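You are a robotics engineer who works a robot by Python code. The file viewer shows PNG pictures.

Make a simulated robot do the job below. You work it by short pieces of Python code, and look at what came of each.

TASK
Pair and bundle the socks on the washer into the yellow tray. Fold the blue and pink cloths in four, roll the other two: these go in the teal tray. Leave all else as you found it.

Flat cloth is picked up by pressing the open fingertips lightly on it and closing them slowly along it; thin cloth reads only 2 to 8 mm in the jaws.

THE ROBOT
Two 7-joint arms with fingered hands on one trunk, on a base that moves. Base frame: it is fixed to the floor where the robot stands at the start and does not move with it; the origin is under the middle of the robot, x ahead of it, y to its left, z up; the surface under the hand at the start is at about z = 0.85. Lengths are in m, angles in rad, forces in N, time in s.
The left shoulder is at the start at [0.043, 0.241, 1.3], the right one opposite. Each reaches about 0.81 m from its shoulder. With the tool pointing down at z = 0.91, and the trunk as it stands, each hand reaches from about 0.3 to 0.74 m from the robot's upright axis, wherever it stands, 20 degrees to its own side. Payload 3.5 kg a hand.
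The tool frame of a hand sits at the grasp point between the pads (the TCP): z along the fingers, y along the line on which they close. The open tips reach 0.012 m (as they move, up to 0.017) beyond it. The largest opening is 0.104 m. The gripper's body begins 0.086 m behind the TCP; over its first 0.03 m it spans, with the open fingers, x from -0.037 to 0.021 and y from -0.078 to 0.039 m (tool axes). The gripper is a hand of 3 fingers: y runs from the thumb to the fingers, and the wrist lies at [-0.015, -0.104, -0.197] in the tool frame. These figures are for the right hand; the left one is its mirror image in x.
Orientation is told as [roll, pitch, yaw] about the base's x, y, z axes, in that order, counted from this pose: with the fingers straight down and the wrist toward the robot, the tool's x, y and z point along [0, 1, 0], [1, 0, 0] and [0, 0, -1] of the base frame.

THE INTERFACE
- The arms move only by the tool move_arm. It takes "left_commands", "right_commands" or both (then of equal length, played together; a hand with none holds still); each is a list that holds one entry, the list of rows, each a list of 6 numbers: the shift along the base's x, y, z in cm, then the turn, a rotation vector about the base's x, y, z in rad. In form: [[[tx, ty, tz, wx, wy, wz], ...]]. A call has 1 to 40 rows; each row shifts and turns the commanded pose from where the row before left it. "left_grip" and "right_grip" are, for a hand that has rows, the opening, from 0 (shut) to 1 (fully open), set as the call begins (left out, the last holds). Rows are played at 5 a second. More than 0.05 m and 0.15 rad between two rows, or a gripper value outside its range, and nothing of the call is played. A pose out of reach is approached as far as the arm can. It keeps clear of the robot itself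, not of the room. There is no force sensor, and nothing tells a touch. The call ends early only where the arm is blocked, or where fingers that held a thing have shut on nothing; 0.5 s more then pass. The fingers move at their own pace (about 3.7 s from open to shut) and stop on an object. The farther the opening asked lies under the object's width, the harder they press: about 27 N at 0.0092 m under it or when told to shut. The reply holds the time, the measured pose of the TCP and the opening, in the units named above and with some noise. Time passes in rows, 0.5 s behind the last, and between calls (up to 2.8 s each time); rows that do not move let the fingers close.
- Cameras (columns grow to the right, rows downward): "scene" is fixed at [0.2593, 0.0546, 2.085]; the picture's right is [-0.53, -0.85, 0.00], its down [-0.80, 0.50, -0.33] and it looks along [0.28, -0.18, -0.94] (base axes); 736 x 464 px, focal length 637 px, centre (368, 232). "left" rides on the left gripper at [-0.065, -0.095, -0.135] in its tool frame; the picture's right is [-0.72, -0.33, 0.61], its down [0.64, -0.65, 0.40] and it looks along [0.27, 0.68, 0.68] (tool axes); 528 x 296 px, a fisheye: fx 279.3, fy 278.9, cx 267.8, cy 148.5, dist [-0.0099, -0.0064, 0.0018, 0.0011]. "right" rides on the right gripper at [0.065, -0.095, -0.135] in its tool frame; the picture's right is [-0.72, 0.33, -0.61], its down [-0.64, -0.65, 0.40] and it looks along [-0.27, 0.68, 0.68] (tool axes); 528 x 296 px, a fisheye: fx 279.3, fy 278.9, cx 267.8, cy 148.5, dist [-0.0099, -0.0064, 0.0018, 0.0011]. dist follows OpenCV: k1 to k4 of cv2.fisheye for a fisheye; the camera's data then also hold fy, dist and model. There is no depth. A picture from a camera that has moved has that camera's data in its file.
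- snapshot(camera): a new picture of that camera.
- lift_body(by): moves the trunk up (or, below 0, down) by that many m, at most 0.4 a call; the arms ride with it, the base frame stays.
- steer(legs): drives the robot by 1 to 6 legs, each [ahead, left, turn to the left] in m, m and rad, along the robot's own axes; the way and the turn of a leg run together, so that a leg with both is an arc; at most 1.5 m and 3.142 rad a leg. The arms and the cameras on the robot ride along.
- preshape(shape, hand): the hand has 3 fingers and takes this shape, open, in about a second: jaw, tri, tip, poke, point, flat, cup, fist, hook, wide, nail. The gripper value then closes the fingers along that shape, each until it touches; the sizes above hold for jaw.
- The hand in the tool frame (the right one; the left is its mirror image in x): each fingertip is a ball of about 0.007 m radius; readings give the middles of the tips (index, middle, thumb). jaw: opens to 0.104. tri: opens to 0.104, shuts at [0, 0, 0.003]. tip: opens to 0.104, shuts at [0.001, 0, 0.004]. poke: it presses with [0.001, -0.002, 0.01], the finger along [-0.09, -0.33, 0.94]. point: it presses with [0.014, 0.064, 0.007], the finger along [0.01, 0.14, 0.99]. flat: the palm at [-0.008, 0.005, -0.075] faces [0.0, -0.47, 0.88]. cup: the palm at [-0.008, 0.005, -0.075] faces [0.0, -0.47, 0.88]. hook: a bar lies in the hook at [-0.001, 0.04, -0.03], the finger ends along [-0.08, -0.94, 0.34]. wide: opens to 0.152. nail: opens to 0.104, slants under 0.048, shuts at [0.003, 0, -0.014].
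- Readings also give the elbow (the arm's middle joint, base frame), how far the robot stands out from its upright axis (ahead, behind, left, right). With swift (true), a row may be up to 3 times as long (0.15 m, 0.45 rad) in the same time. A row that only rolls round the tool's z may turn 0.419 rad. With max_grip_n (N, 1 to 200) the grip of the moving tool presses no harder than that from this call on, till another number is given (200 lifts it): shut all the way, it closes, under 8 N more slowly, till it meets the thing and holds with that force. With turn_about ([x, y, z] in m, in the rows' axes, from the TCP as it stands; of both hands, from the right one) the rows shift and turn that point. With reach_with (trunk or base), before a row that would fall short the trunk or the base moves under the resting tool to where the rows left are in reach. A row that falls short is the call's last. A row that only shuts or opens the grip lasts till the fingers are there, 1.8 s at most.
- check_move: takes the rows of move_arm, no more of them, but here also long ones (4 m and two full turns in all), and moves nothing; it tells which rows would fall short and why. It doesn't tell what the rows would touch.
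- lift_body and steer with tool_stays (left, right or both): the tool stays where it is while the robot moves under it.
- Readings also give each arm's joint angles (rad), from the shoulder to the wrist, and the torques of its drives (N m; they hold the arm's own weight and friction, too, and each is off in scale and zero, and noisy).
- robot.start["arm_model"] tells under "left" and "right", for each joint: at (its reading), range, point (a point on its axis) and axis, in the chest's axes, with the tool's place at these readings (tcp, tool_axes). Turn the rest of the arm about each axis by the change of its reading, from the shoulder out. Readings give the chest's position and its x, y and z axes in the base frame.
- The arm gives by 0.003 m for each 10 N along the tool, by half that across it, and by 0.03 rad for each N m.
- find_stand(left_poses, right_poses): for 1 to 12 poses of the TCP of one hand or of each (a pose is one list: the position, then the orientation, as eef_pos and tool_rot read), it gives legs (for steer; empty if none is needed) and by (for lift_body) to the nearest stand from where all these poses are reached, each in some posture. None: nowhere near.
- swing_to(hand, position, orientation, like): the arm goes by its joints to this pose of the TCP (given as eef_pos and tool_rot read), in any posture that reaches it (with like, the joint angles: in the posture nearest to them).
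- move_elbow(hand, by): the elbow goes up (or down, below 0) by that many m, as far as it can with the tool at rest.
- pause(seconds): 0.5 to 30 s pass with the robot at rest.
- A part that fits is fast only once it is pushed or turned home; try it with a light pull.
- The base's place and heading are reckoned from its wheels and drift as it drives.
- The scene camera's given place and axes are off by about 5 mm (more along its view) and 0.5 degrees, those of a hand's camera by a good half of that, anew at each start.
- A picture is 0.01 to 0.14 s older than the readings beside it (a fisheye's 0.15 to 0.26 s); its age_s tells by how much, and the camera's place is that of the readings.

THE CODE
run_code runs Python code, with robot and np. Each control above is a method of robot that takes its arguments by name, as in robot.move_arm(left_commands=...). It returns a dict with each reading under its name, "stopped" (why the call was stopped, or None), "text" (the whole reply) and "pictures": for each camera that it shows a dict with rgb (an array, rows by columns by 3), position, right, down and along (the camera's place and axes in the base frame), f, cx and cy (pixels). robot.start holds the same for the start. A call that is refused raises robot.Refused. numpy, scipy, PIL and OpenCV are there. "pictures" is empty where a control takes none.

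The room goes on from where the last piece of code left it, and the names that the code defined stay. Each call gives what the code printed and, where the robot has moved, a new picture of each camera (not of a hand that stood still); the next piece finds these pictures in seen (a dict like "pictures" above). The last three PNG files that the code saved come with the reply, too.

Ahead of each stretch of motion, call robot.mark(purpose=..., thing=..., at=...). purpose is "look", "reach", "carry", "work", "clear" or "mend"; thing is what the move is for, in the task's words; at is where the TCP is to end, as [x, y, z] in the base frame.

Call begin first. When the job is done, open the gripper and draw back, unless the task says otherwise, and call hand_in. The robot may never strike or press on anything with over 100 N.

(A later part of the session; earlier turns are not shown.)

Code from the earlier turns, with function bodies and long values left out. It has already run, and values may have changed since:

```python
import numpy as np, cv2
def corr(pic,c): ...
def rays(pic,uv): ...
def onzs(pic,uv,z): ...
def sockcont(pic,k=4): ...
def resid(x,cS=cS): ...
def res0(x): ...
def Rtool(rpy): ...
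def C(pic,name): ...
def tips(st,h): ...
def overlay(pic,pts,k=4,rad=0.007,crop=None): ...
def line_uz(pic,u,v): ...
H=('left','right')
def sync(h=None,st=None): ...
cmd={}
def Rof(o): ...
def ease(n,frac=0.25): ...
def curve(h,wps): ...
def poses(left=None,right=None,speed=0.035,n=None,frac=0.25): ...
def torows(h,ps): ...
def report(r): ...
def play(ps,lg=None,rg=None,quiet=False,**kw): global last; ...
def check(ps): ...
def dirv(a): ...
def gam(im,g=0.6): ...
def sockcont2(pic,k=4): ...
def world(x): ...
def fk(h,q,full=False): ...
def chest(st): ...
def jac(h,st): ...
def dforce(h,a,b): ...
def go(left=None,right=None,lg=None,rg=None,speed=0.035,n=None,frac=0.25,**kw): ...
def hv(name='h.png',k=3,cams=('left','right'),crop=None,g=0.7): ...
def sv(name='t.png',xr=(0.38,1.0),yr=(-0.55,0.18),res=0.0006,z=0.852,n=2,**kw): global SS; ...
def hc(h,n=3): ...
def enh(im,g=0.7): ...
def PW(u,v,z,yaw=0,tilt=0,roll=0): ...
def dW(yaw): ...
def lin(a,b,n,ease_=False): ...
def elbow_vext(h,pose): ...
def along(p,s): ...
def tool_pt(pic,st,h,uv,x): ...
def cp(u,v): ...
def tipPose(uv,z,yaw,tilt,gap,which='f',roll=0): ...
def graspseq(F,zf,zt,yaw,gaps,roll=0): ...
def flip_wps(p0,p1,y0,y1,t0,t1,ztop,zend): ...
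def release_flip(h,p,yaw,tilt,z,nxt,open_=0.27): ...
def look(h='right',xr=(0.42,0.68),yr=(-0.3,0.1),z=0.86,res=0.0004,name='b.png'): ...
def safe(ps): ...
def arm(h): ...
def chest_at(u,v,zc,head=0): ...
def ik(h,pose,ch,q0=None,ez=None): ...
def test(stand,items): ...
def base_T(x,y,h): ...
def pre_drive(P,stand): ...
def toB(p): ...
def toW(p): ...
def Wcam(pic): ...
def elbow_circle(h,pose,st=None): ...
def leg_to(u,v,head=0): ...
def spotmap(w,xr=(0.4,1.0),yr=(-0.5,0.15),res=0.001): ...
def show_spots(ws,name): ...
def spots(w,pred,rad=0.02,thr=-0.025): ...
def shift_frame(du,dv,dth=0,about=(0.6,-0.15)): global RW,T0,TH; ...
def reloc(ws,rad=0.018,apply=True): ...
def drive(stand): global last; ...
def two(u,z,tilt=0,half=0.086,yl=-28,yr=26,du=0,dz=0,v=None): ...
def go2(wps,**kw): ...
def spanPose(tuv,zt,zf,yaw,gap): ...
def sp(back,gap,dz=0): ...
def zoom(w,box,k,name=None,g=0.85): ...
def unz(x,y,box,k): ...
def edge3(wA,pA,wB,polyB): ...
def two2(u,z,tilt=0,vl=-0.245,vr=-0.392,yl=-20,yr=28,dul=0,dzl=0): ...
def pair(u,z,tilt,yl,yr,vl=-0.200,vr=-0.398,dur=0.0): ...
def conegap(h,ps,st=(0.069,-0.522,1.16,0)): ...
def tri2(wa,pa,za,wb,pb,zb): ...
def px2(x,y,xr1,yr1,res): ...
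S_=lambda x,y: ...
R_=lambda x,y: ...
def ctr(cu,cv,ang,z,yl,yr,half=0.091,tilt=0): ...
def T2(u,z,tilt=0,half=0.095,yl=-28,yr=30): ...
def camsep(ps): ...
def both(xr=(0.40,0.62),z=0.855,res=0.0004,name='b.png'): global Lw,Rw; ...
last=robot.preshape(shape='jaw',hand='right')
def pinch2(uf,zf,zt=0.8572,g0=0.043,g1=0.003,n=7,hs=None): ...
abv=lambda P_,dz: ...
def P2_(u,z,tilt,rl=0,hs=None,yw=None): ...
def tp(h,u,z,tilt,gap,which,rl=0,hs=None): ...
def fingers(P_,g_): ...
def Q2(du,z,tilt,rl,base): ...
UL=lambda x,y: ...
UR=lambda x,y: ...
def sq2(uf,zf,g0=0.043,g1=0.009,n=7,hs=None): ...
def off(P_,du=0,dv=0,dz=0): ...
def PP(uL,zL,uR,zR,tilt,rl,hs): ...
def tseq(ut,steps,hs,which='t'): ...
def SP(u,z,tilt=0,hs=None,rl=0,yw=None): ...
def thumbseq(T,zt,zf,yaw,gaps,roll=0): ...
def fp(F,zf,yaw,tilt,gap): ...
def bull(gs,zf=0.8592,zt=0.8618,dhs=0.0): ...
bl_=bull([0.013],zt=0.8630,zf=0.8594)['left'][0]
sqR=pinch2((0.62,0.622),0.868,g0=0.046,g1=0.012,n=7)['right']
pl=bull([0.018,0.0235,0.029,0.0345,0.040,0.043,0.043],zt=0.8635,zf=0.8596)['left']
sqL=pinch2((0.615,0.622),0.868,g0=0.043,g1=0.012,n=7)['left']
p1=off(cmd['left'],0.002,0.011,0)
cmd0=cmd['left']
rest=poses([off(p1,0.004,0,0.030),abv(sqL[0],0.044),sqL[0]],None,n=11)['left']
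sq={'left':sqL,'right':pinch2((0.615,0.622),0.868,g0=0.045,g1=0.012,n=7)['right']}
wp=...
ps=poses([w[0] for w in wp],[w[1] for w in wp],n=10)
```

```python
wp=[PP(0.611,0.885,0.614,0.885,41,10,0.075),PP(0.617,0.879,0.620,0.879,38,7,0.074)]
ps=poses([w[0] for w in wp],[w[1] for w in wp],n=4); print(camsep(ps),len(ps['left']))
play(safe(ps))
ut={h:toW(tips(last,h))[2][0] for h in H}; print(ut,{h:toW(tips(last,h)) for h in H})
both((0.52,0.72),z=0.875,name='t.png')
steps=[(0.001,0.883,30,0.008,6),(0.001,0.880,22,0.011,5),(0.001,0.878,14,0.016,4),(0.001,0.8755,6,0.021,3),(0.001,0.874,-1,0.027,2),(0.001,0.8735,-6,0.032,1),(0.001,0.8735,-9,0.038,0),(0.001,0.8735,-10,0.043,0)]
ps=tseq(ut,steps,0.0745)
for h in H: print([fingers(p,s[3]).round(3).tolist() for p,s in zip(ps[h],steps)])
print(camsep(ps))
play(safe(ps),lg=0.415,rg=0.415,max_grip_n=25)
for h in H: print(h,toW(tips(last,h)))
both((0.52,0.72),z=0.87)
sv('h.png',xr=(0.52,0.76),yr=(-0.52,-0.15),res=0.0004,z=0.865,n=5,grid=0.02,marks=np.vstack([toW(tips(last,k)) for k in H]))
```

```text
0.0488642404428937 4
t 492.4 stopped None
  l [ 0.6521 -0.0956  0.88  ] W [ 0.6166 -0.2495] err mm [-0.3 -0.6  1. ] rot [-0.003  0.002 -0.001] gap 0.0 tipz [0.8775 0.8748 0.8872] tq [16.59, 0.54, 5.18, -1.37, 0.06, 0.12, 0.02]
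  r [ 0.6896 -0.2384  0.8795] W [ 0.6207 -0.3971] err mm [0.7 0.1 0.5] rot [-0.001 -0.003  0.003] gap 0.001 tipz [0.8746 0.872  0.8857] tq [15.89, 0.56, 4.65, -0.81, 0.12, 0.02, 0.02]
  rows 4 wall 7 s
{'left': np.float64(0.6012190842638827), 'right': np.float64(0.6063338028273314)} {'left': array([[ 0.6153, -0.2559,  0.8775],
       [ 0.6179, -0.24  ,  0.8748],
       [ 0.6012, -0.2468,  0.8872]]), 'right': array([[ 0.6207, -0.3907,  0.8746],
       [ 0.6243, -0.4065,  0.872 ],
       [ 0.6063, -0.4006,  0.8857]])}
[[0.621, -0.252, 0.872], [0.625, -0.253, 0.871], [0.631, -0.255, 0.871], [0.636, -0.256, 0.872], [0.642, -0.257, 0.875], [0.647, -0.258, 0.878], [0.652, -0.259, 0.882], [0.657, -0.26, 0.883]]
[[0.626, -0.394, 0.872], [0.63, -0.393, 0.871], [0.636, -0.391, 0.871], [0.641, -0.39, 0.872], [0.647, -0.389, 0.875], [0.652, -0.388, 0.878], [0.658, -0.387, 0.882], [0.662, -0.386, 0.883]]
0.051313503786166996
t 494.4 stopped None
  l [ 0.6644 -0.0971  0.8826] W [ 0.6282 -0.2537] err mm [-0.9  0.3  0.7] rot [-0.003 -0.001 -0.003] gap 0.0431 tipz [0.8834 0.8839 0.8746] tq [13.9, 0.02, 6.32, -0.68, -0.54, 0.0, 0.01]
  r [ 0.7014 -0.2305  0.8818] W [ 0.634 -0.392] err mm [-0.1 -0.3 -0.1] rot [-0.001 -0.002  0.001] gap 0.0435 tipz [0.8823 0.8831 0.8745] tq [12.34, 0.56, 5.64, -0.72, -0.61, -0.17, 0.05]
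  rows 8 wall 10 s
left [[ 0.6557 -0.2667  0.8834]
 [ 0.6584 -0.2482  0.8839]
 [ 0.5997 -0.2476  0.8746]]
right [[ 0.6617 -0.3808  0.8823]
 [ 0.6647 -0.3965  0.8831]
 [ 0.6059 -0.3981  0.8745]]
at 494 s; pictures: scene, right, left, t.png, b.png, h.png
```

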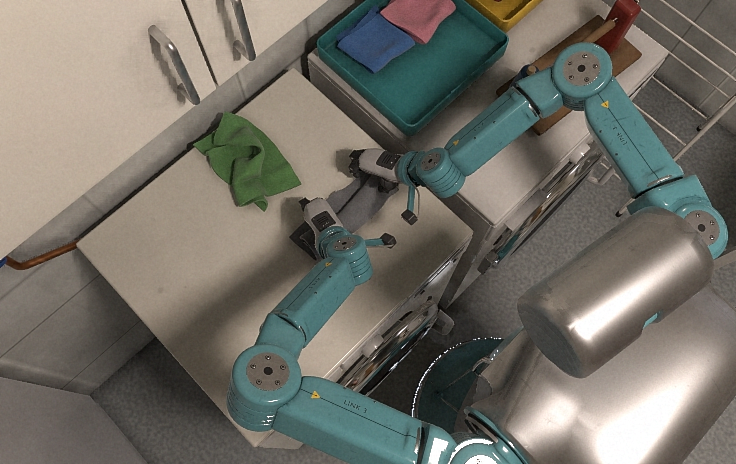

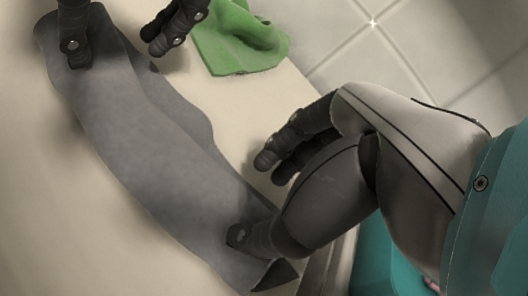

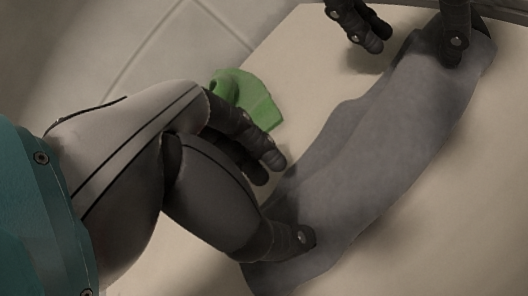

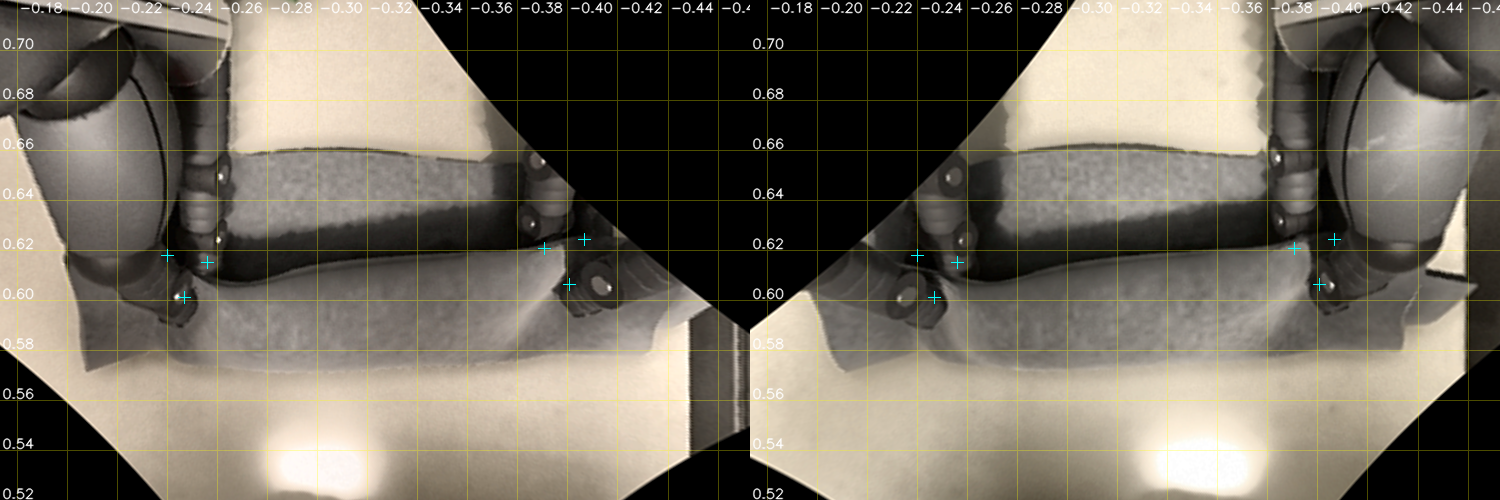

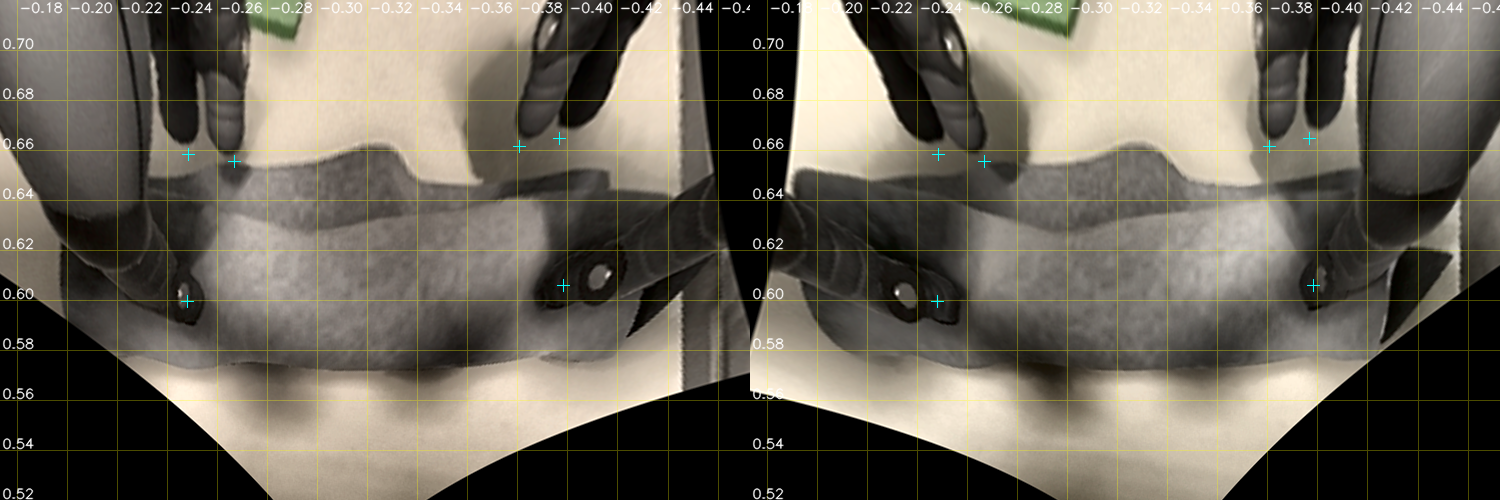

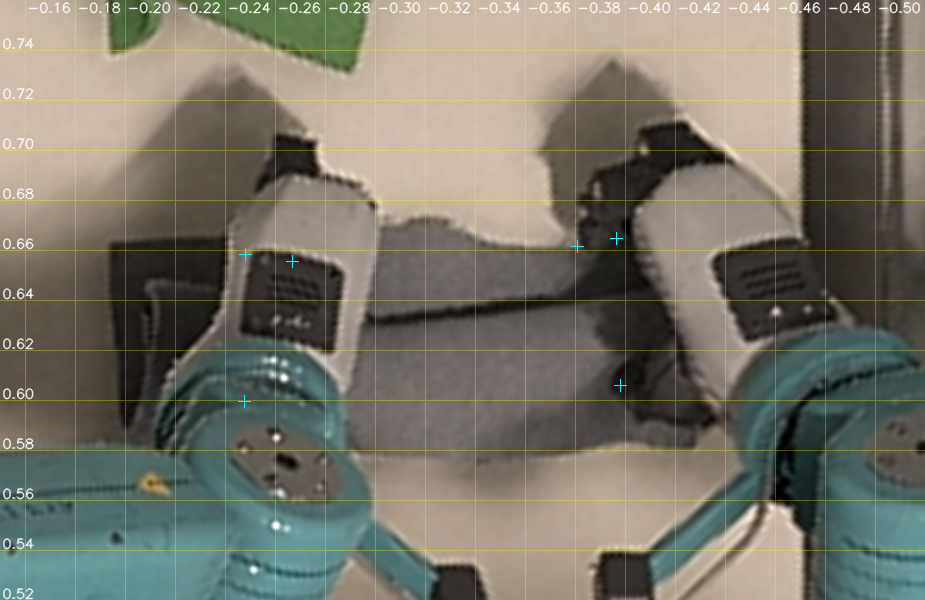

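```python
vc=-0.318; HS=0.070
sq=sq2((0.628,0.634),(0.869,0.869),g0=0.052,g1=0.012,n=8)
robot.mark(purpose='reach',thing='grey cloth',at=list(map(float,sq['right'][0][0])))
ps=poses(*[[off(cmd[h],0.004,0,0.028),abv(sq[h][0],0.046)] for h in H],n=6); print(camsep(ps))
play(safe(ps),lg=0.5,rg=0.5)
for h in H: print(h,toW(tips(last,h)))
both((0.52,0.72),z=0.87); hv('h.png',k=2)
sv('t.png',xr=(0.52,0.76),yr=(-0.52,-0.15),res=0.0004,z=0.87,n=5,grid=0.02,marks=np.vstack([toW(tips(last,k)) for k in H]))
```

```text
0.05888871708354926
t 496.3 stopped None
  l [ 0.629  -0.0919  0.9134] W [ 0.5949 -0.2406] err mm [-0.8  0.3  0.9] rot [ 0.004 -0.001 -0.003] gap 0.0505 tipz [0.9148 0.9162 0.9037] tq [12.56, -0.64, 6.3, -1.01, -0.56, -0.06, 0.01]
  r [ 0.6709 -0.2408  0.9126] W [ 0.602  -0.3952] err mm [ 0.4 -0.2  0.1] rot [ 0. -0. -0.] gap 0.0517 tipz [0.9149 0.9148 0.9033] tq [12.58, 0.44, 5.87, -1.2, -0.48, -0.05, -0.01]
  rows 6 wall 4 s
left [[ 0.6256 -0.2529  0.9148]
 [ 0.63   -0.2376  0.9162]
 [ 0.5631 -0.2333  0.9037]]
right [[ 0.6326 -0.3828  0.9149]
 [ 0.6368 -0.3982  0.9148]
 [ 0.5698 -0.4017  0.9033]]
at 496 s; pictures: scene, right, left, b.png, h.png, t.png
```

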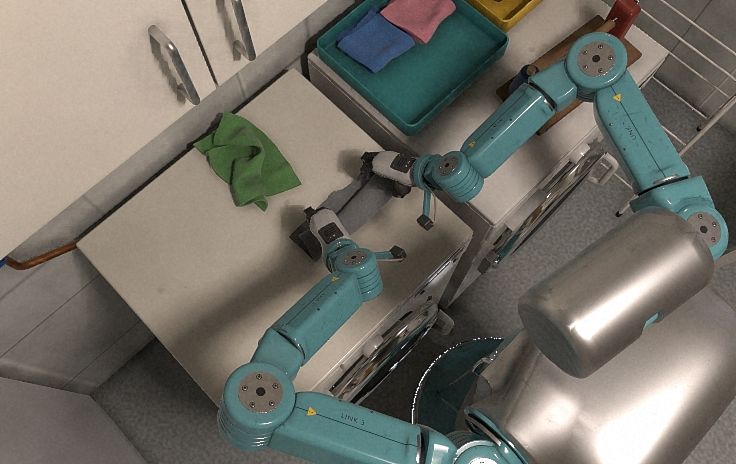

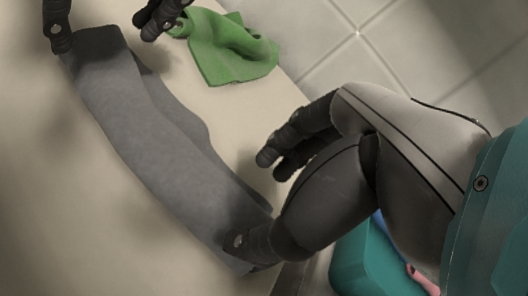

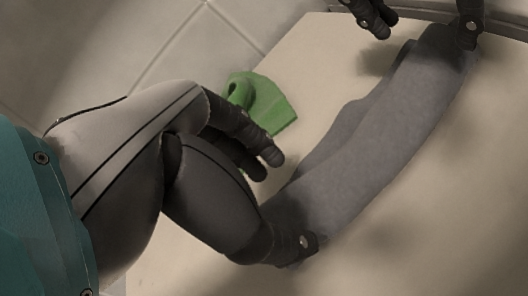

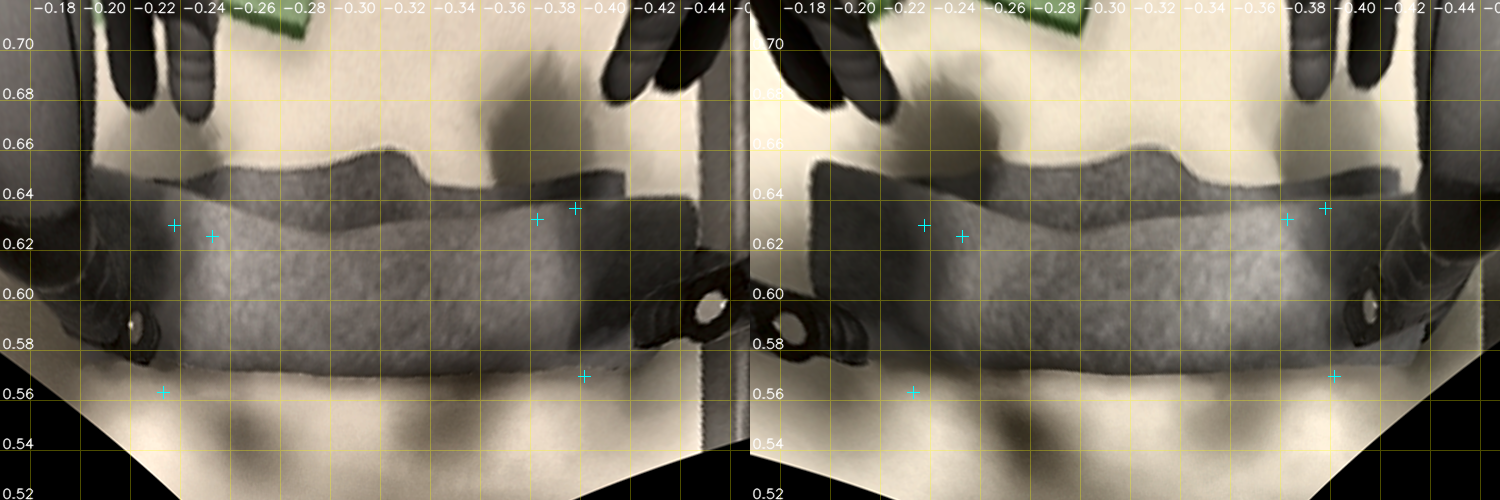

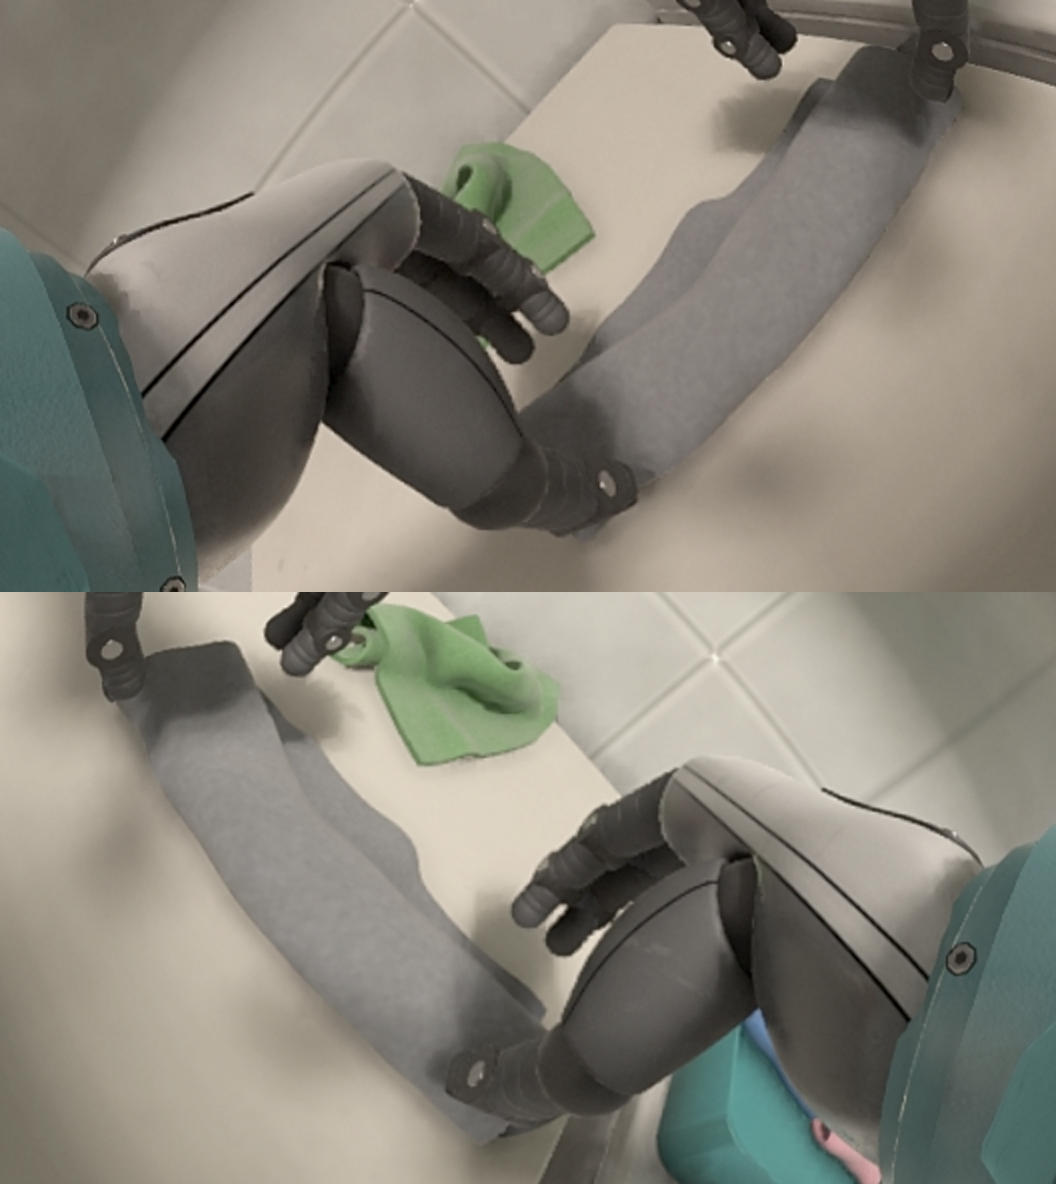

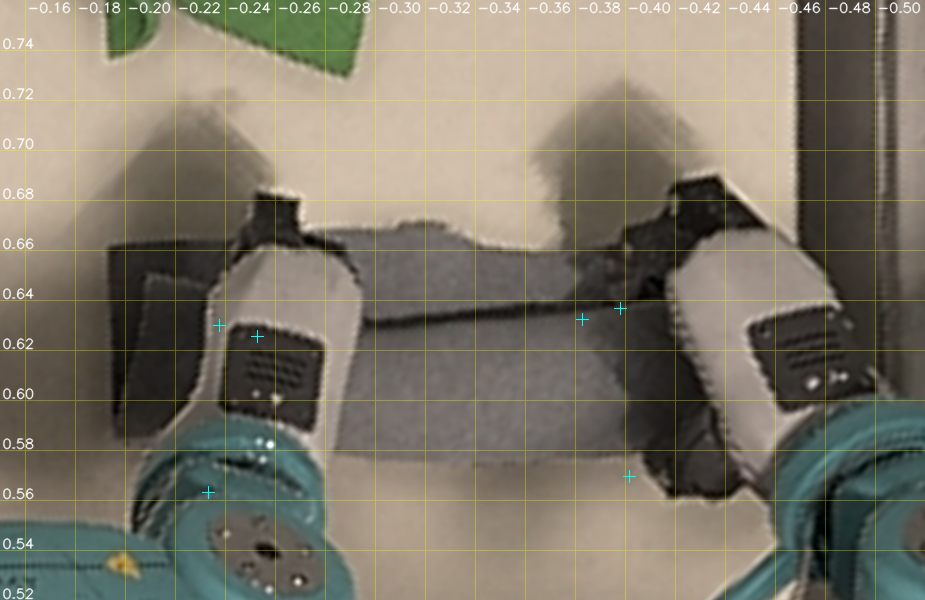

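```python
ufp={'left':0.661,'right':0.661}; HS=0.066
b0=bull([0.003],zt=0.8640,zf=0.8594)
robot.mark(purpose='work',thing='grey cloth',at=list(map(float,b0['right'][0][0])))
b0={h:[tp(h,ufp[h],0.8596,12,0.003,'f',rl=5)] for h in H}
ps=poses(*[[off(b0[h][0],0.004,0,0.036),b0[h][0]] for h in H],n=10); print(camsep(ps))
assert camsep(ps)>0.04
play(safe(ps),lg=0.03,rg=0.03)
for h in H: print(h,toW(tips(last,h)))
both((0.52,0.72),z=0.86,name='t.png')
gs=[0.008,0.0135,0.019,0.0245,0.030,0.033,0.033]
ps={h:[tp(h,ufp[h],0.8597,np.degrees(np.arcsin(0.004/(g_+0.014))),g_,'f',rl=max(0,4-i),hs=HS+0.004*min(1,(i+1)/5)) for i,g_ in enumerate(gs)] for h in H}; print(camsep(ps))
play(safe(ps),lg=0.32,rg=0.32,max_grip_n=25)
for h in H: print(h,toW(tips(last,h)))
both((0.52,0.72),z=0.87); hv('h.png',k=2)
```

```text
0.05846160363016861
t 498.7 stopped None
  l [ 0.688  -0.0878  0.8661] W [ 0.6533 -0.25  ] err mm [-0.3  0.   1.3] rot [ 0.    -0.003 -0.   ] gap 0.0036 tipz [0.8607 0.8605 0.8648] tq [13.92, -0.31, 5.25, -1.17, -0.1, 0.23, 0.03]
  r [ 0.7194 -0.2197  0.8654] W [ 0.654  -0.3856] err mm [0.3 0.3 0.6] rot [ 0.001 -0.003  0.004] gap 0.0048 tipz [0.8605 0.8598 0.8641] tq [13.85, 0.65, 4.95, -1.09, -0.11, 0.02, 0.0]
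  rows 10 wall 5 s
left [[ 0.6605 -0.2571  0.8607]
 [ 0.6636 -0.2412  0.8605]
 [ 0.644  -0.2482  0.8648]]
right [[ 0.6603 -0.3779  0.8605]
 [ 0.6628 -0.3947  0.8598]
 [ 0.6432 -0.3874  0.8641]]
0.05605509748856312
t 500.7 stopped None
  l [ 0.6713 -0.0843  0.8656] W [ 0.6378 -0.2428] err mm [-0.6  0.2  0.4] rot [-0.     0.006 -0.   ] gap 0.0202 tipz [0.8617 0.8614 0.8659] tq [14.65, 0.51, 5.85, -1.66, -0.34, 0.08, 0.03]
  r [ 0.7065 -0.2303  0.8656] W [ 0.639 -0.393] err mm [ 0.7 -0.1  0.4] rot [-0.003  0.001 -0.002] gap 0.0265 tipz [0.8606 0.8608 0.8655] tq [12.91, -0.22, 5.45, -1.75, -0.19, 0.01, -0.02]
  rows 7 wall 11 s
left [[ 0.6525 -0.2521  0.8617]
 [ 0.6572 -0.2356  0.8614]
 [ 0.6282 -0.2414  0.8659]]
right [[ 0.658  -0.3826  0.8606]
 [ 0.6619 -0.3995  0.8608]
 [ 0.6273 -0.3945  0.8655]]
at 501 s; pictures: scene, right, left, t.png, b.png, h.png
```

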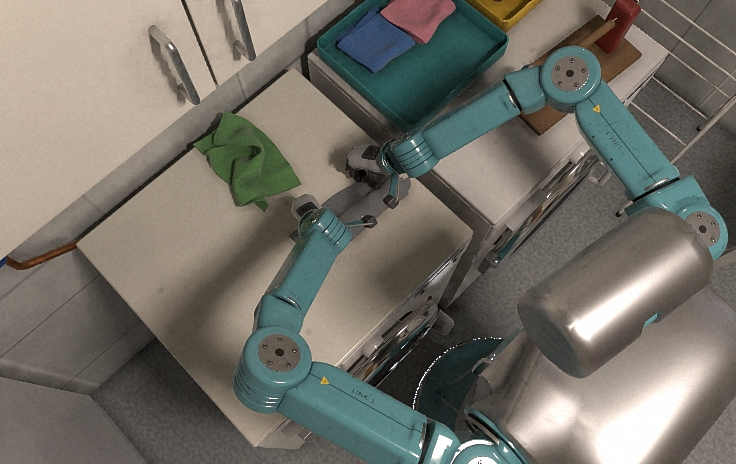

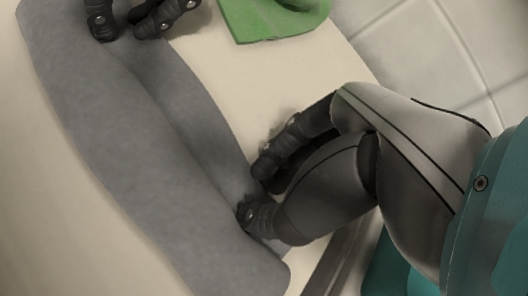

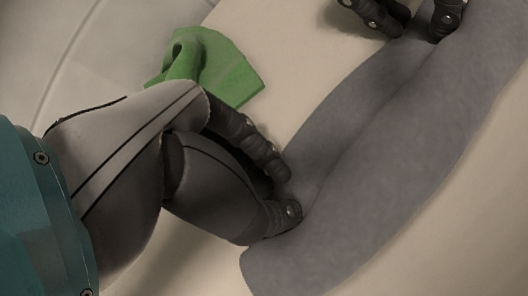

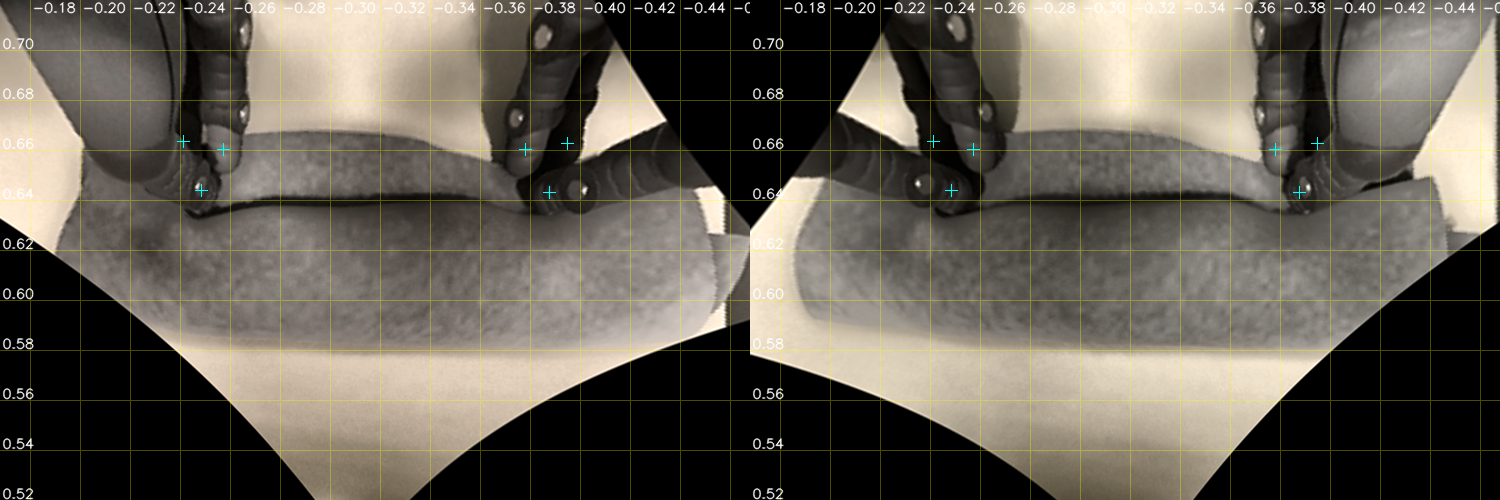

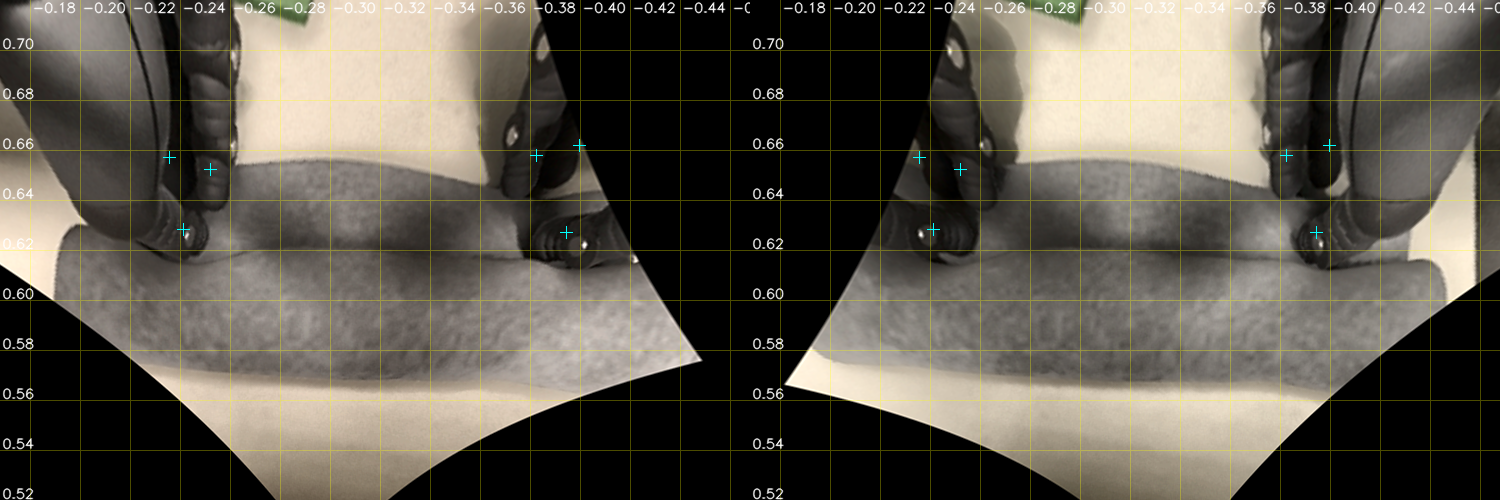

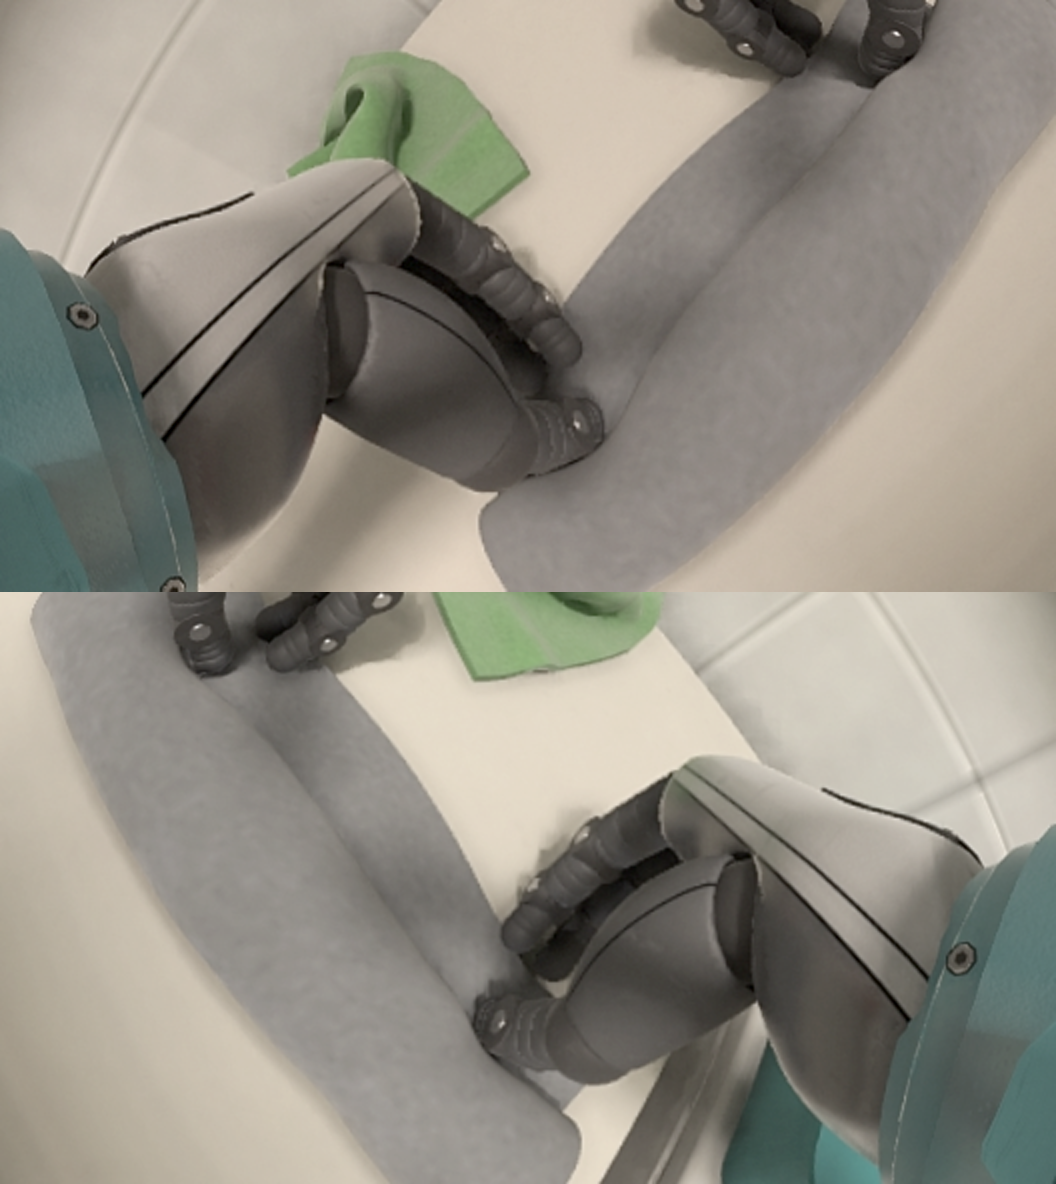

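```python
ps={h:[tp(h,ufp[h]-0.001,0.8594,np.degrees(np.arcsin(0.0045/(0.034+0.014))),0.034,'f',hs=HS+0.004)]*3 for h in H}
play(safe(ps),lg=0.35,rg=0.35,max_grip_n=25)
for h in H: print(h,toW(tips(last,h)))
both((0.52,0.72),z=0.87); hv('h.png',k=2)
sv('t.png',xr=(0.52,0.76),yr=(-0.52,-0.15),res=0.0004,z=0.87,n=5,grid=0.02,marks=np.vstack([toW(tips(last,k)) for k in H]))
```

```text
t 502.9 stopped None
  l [ 0.6695 -0.0848  0.8654] W [ 0.636  -0.2429] err mm [-1.  -0.   0.3] rot [ 0.    -0.005 -0.   ] gap 0.03 tipz [0.8599 0.8601 0.8657] tq [13.38, -0.23, 5.46, -1.0, -0.18, 0.09, 0.05]
  r [ 0.7047 -0.2303  0.8662] W [ 0.6373 -0.3926] err mm [0.2 0.4 1.1] rot [ 0.004 -0.008 -0.002] gap 0.0358 tipz [0.8597 0.8602 0.8651] tq [12.36, 0.35, 4.91, -1.52, -0.22, -0.01, -0.01]
  rows 3 wall 11 s
left [[ 0.6537 -0.253   0.8599]
 [ 0.659  -0.2368  0.8601]
 [ 0.6182 -0.2405  0.8657]]
right [[ 0.6604 -0.382   0.8597]
 [ 0.6637 -0.3981  0.8602]
 [ 0.6114 -0.3981  0.8651]]
at 503 s; pictures: scene, right, left, b.png, h.png, t.png
```

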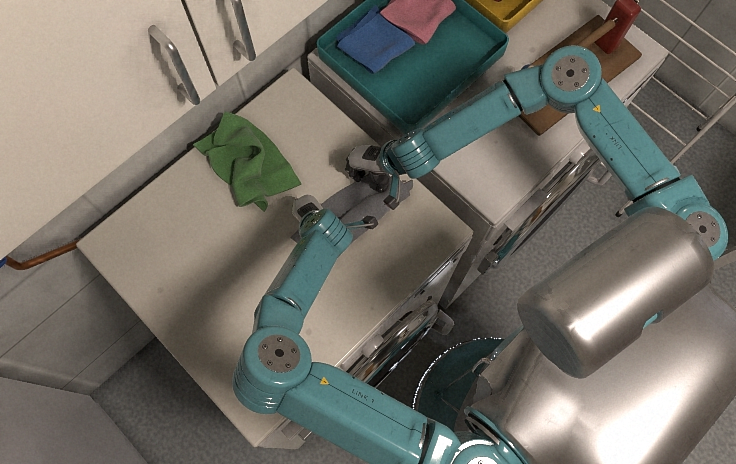

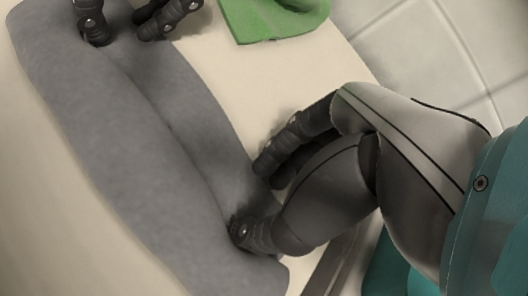

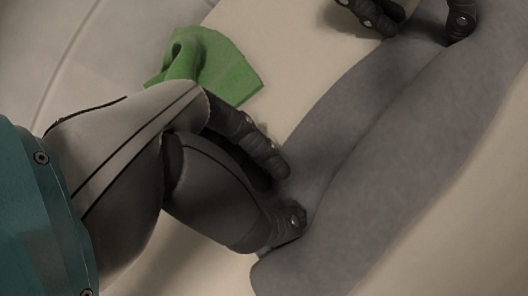

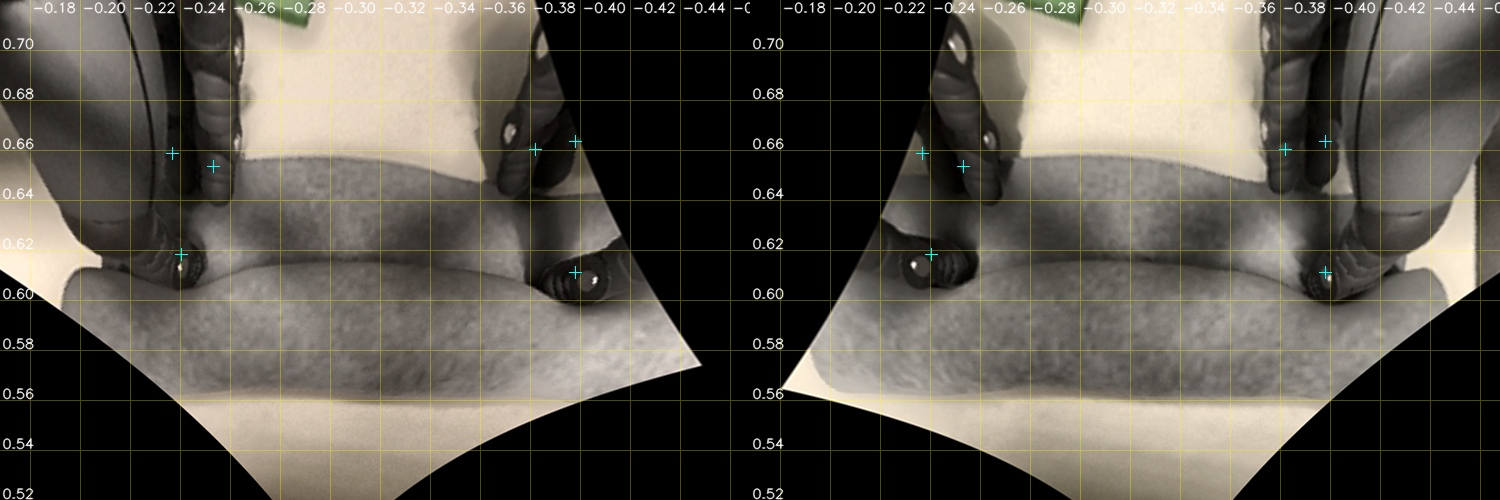

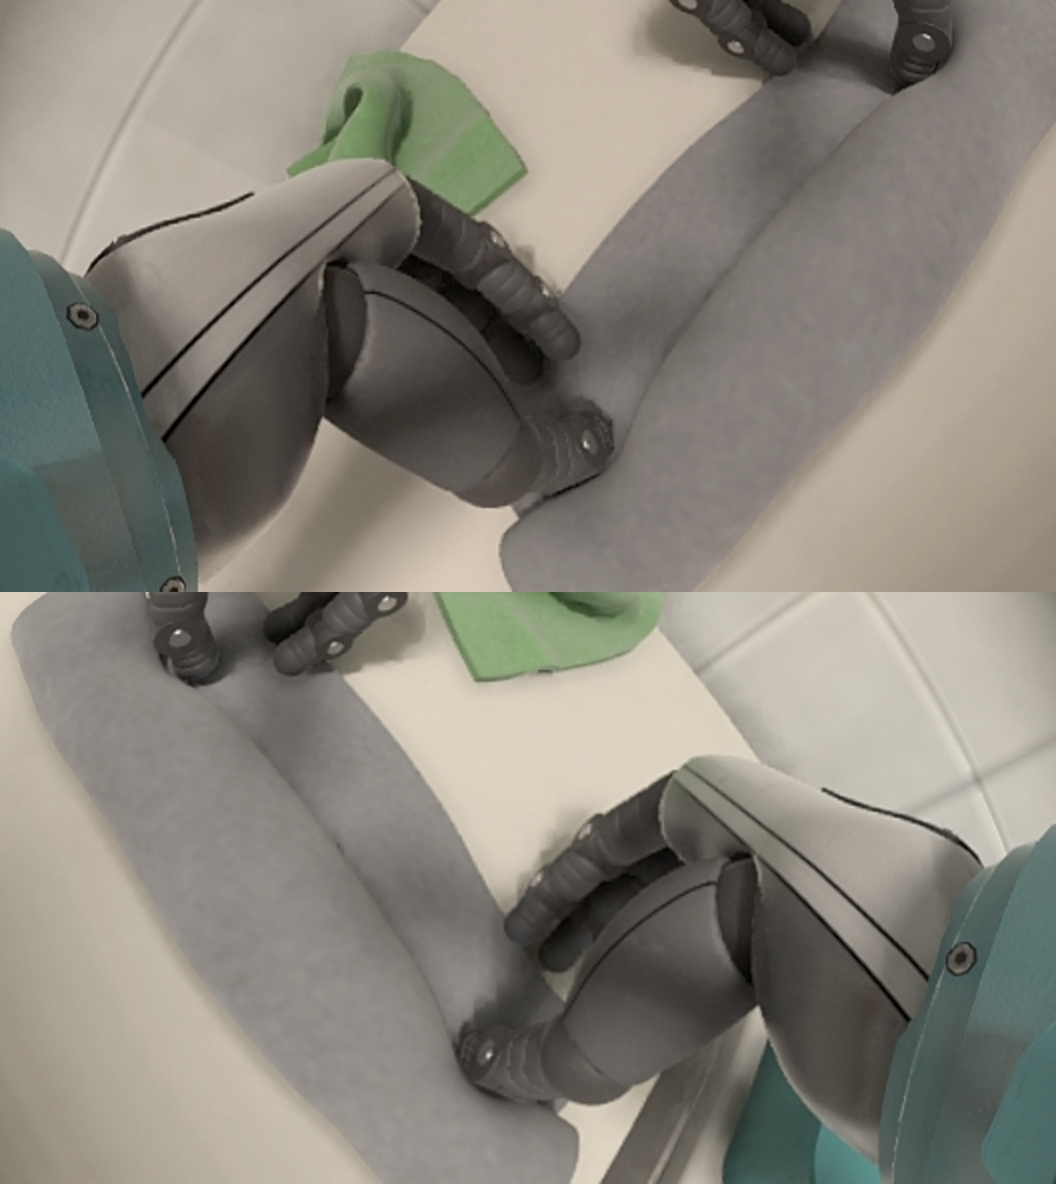

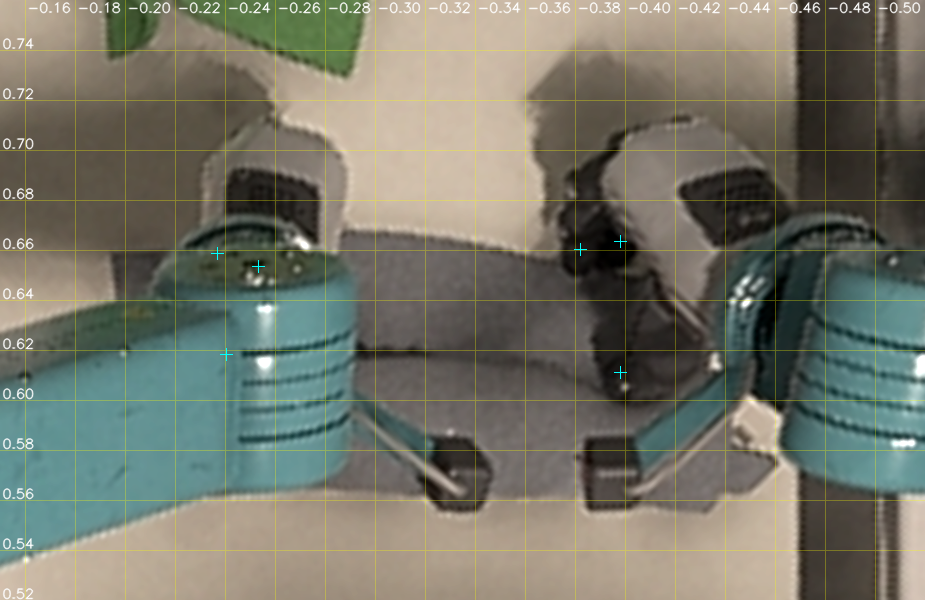

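```python
vc=-0.320; HS=0.069
sq=sq2((0.608,0.604),(0.869,0.869),g0=0.050,g1=0.012,n=8)
robot.mark(purpose='reach',thing='grey cloth',at=list(map(float,sq['right'][0][0])))
ps=poses(*[[off(cmd[h],0.008,0,0.036),abv(sq[h][0],0.046)] for h in H],n=7); print(camsep(ps))
play(safe(ps),lg=0.48,rg=0.48)
for h in H: print(h,toW(tips(last,h)))
both((0.50,0.70),z=0.87); hv('h.png',k=2)
sv('t.png',xr=(0.50,0.74),yr=(-0.52,-0.15),res=0.0004,z=0.87,n=5,grid=0.02,marks=np.vstack([toW(tips(last,k)) for k in H]))
```

```text
0.05667474078831015
t 505.0 stopped None
  l [ 0.6113 -0.0997  0.9125] W [ 0.5759 -0.2442] err mm [-0.7 -0.1 -0. ] rot [-0.002 -0.003 -0.001] gap 0.0475 tipz [0.9143 0.9144 0.9029] tq [11.59, 0.21, 5.65, -0.32, -0.75, -0.23, 0.1]
  r [ 0.6422 -0.2479  0.9125] W [ 0.5724 -0.3956] err mm [-0.2  0.1 -0. ] rot [-0.    -0.004 -0.003] gap 0.0498 tipz [0.9141 0.9145 0.9041] tq [11.35, -0.33, 5.6, -1.26, -0.51, -0.22, -0.01]
  rows 7 wall 7 s
left [[ 0.606  -0.2569  0.9143]
 [ 0.6089 -0.2397  0.9144]
 [ 0.5445 -0.2373  0.9029]]
right [[ 0.6027 -0.3825  0.9141]
 [ 0.6058 -0.4     0.9145]
 [ 0.5414 -0.402   0.9041]]
at 505 s; pictures: scene, right, left, b.png, h.png, t.png
```

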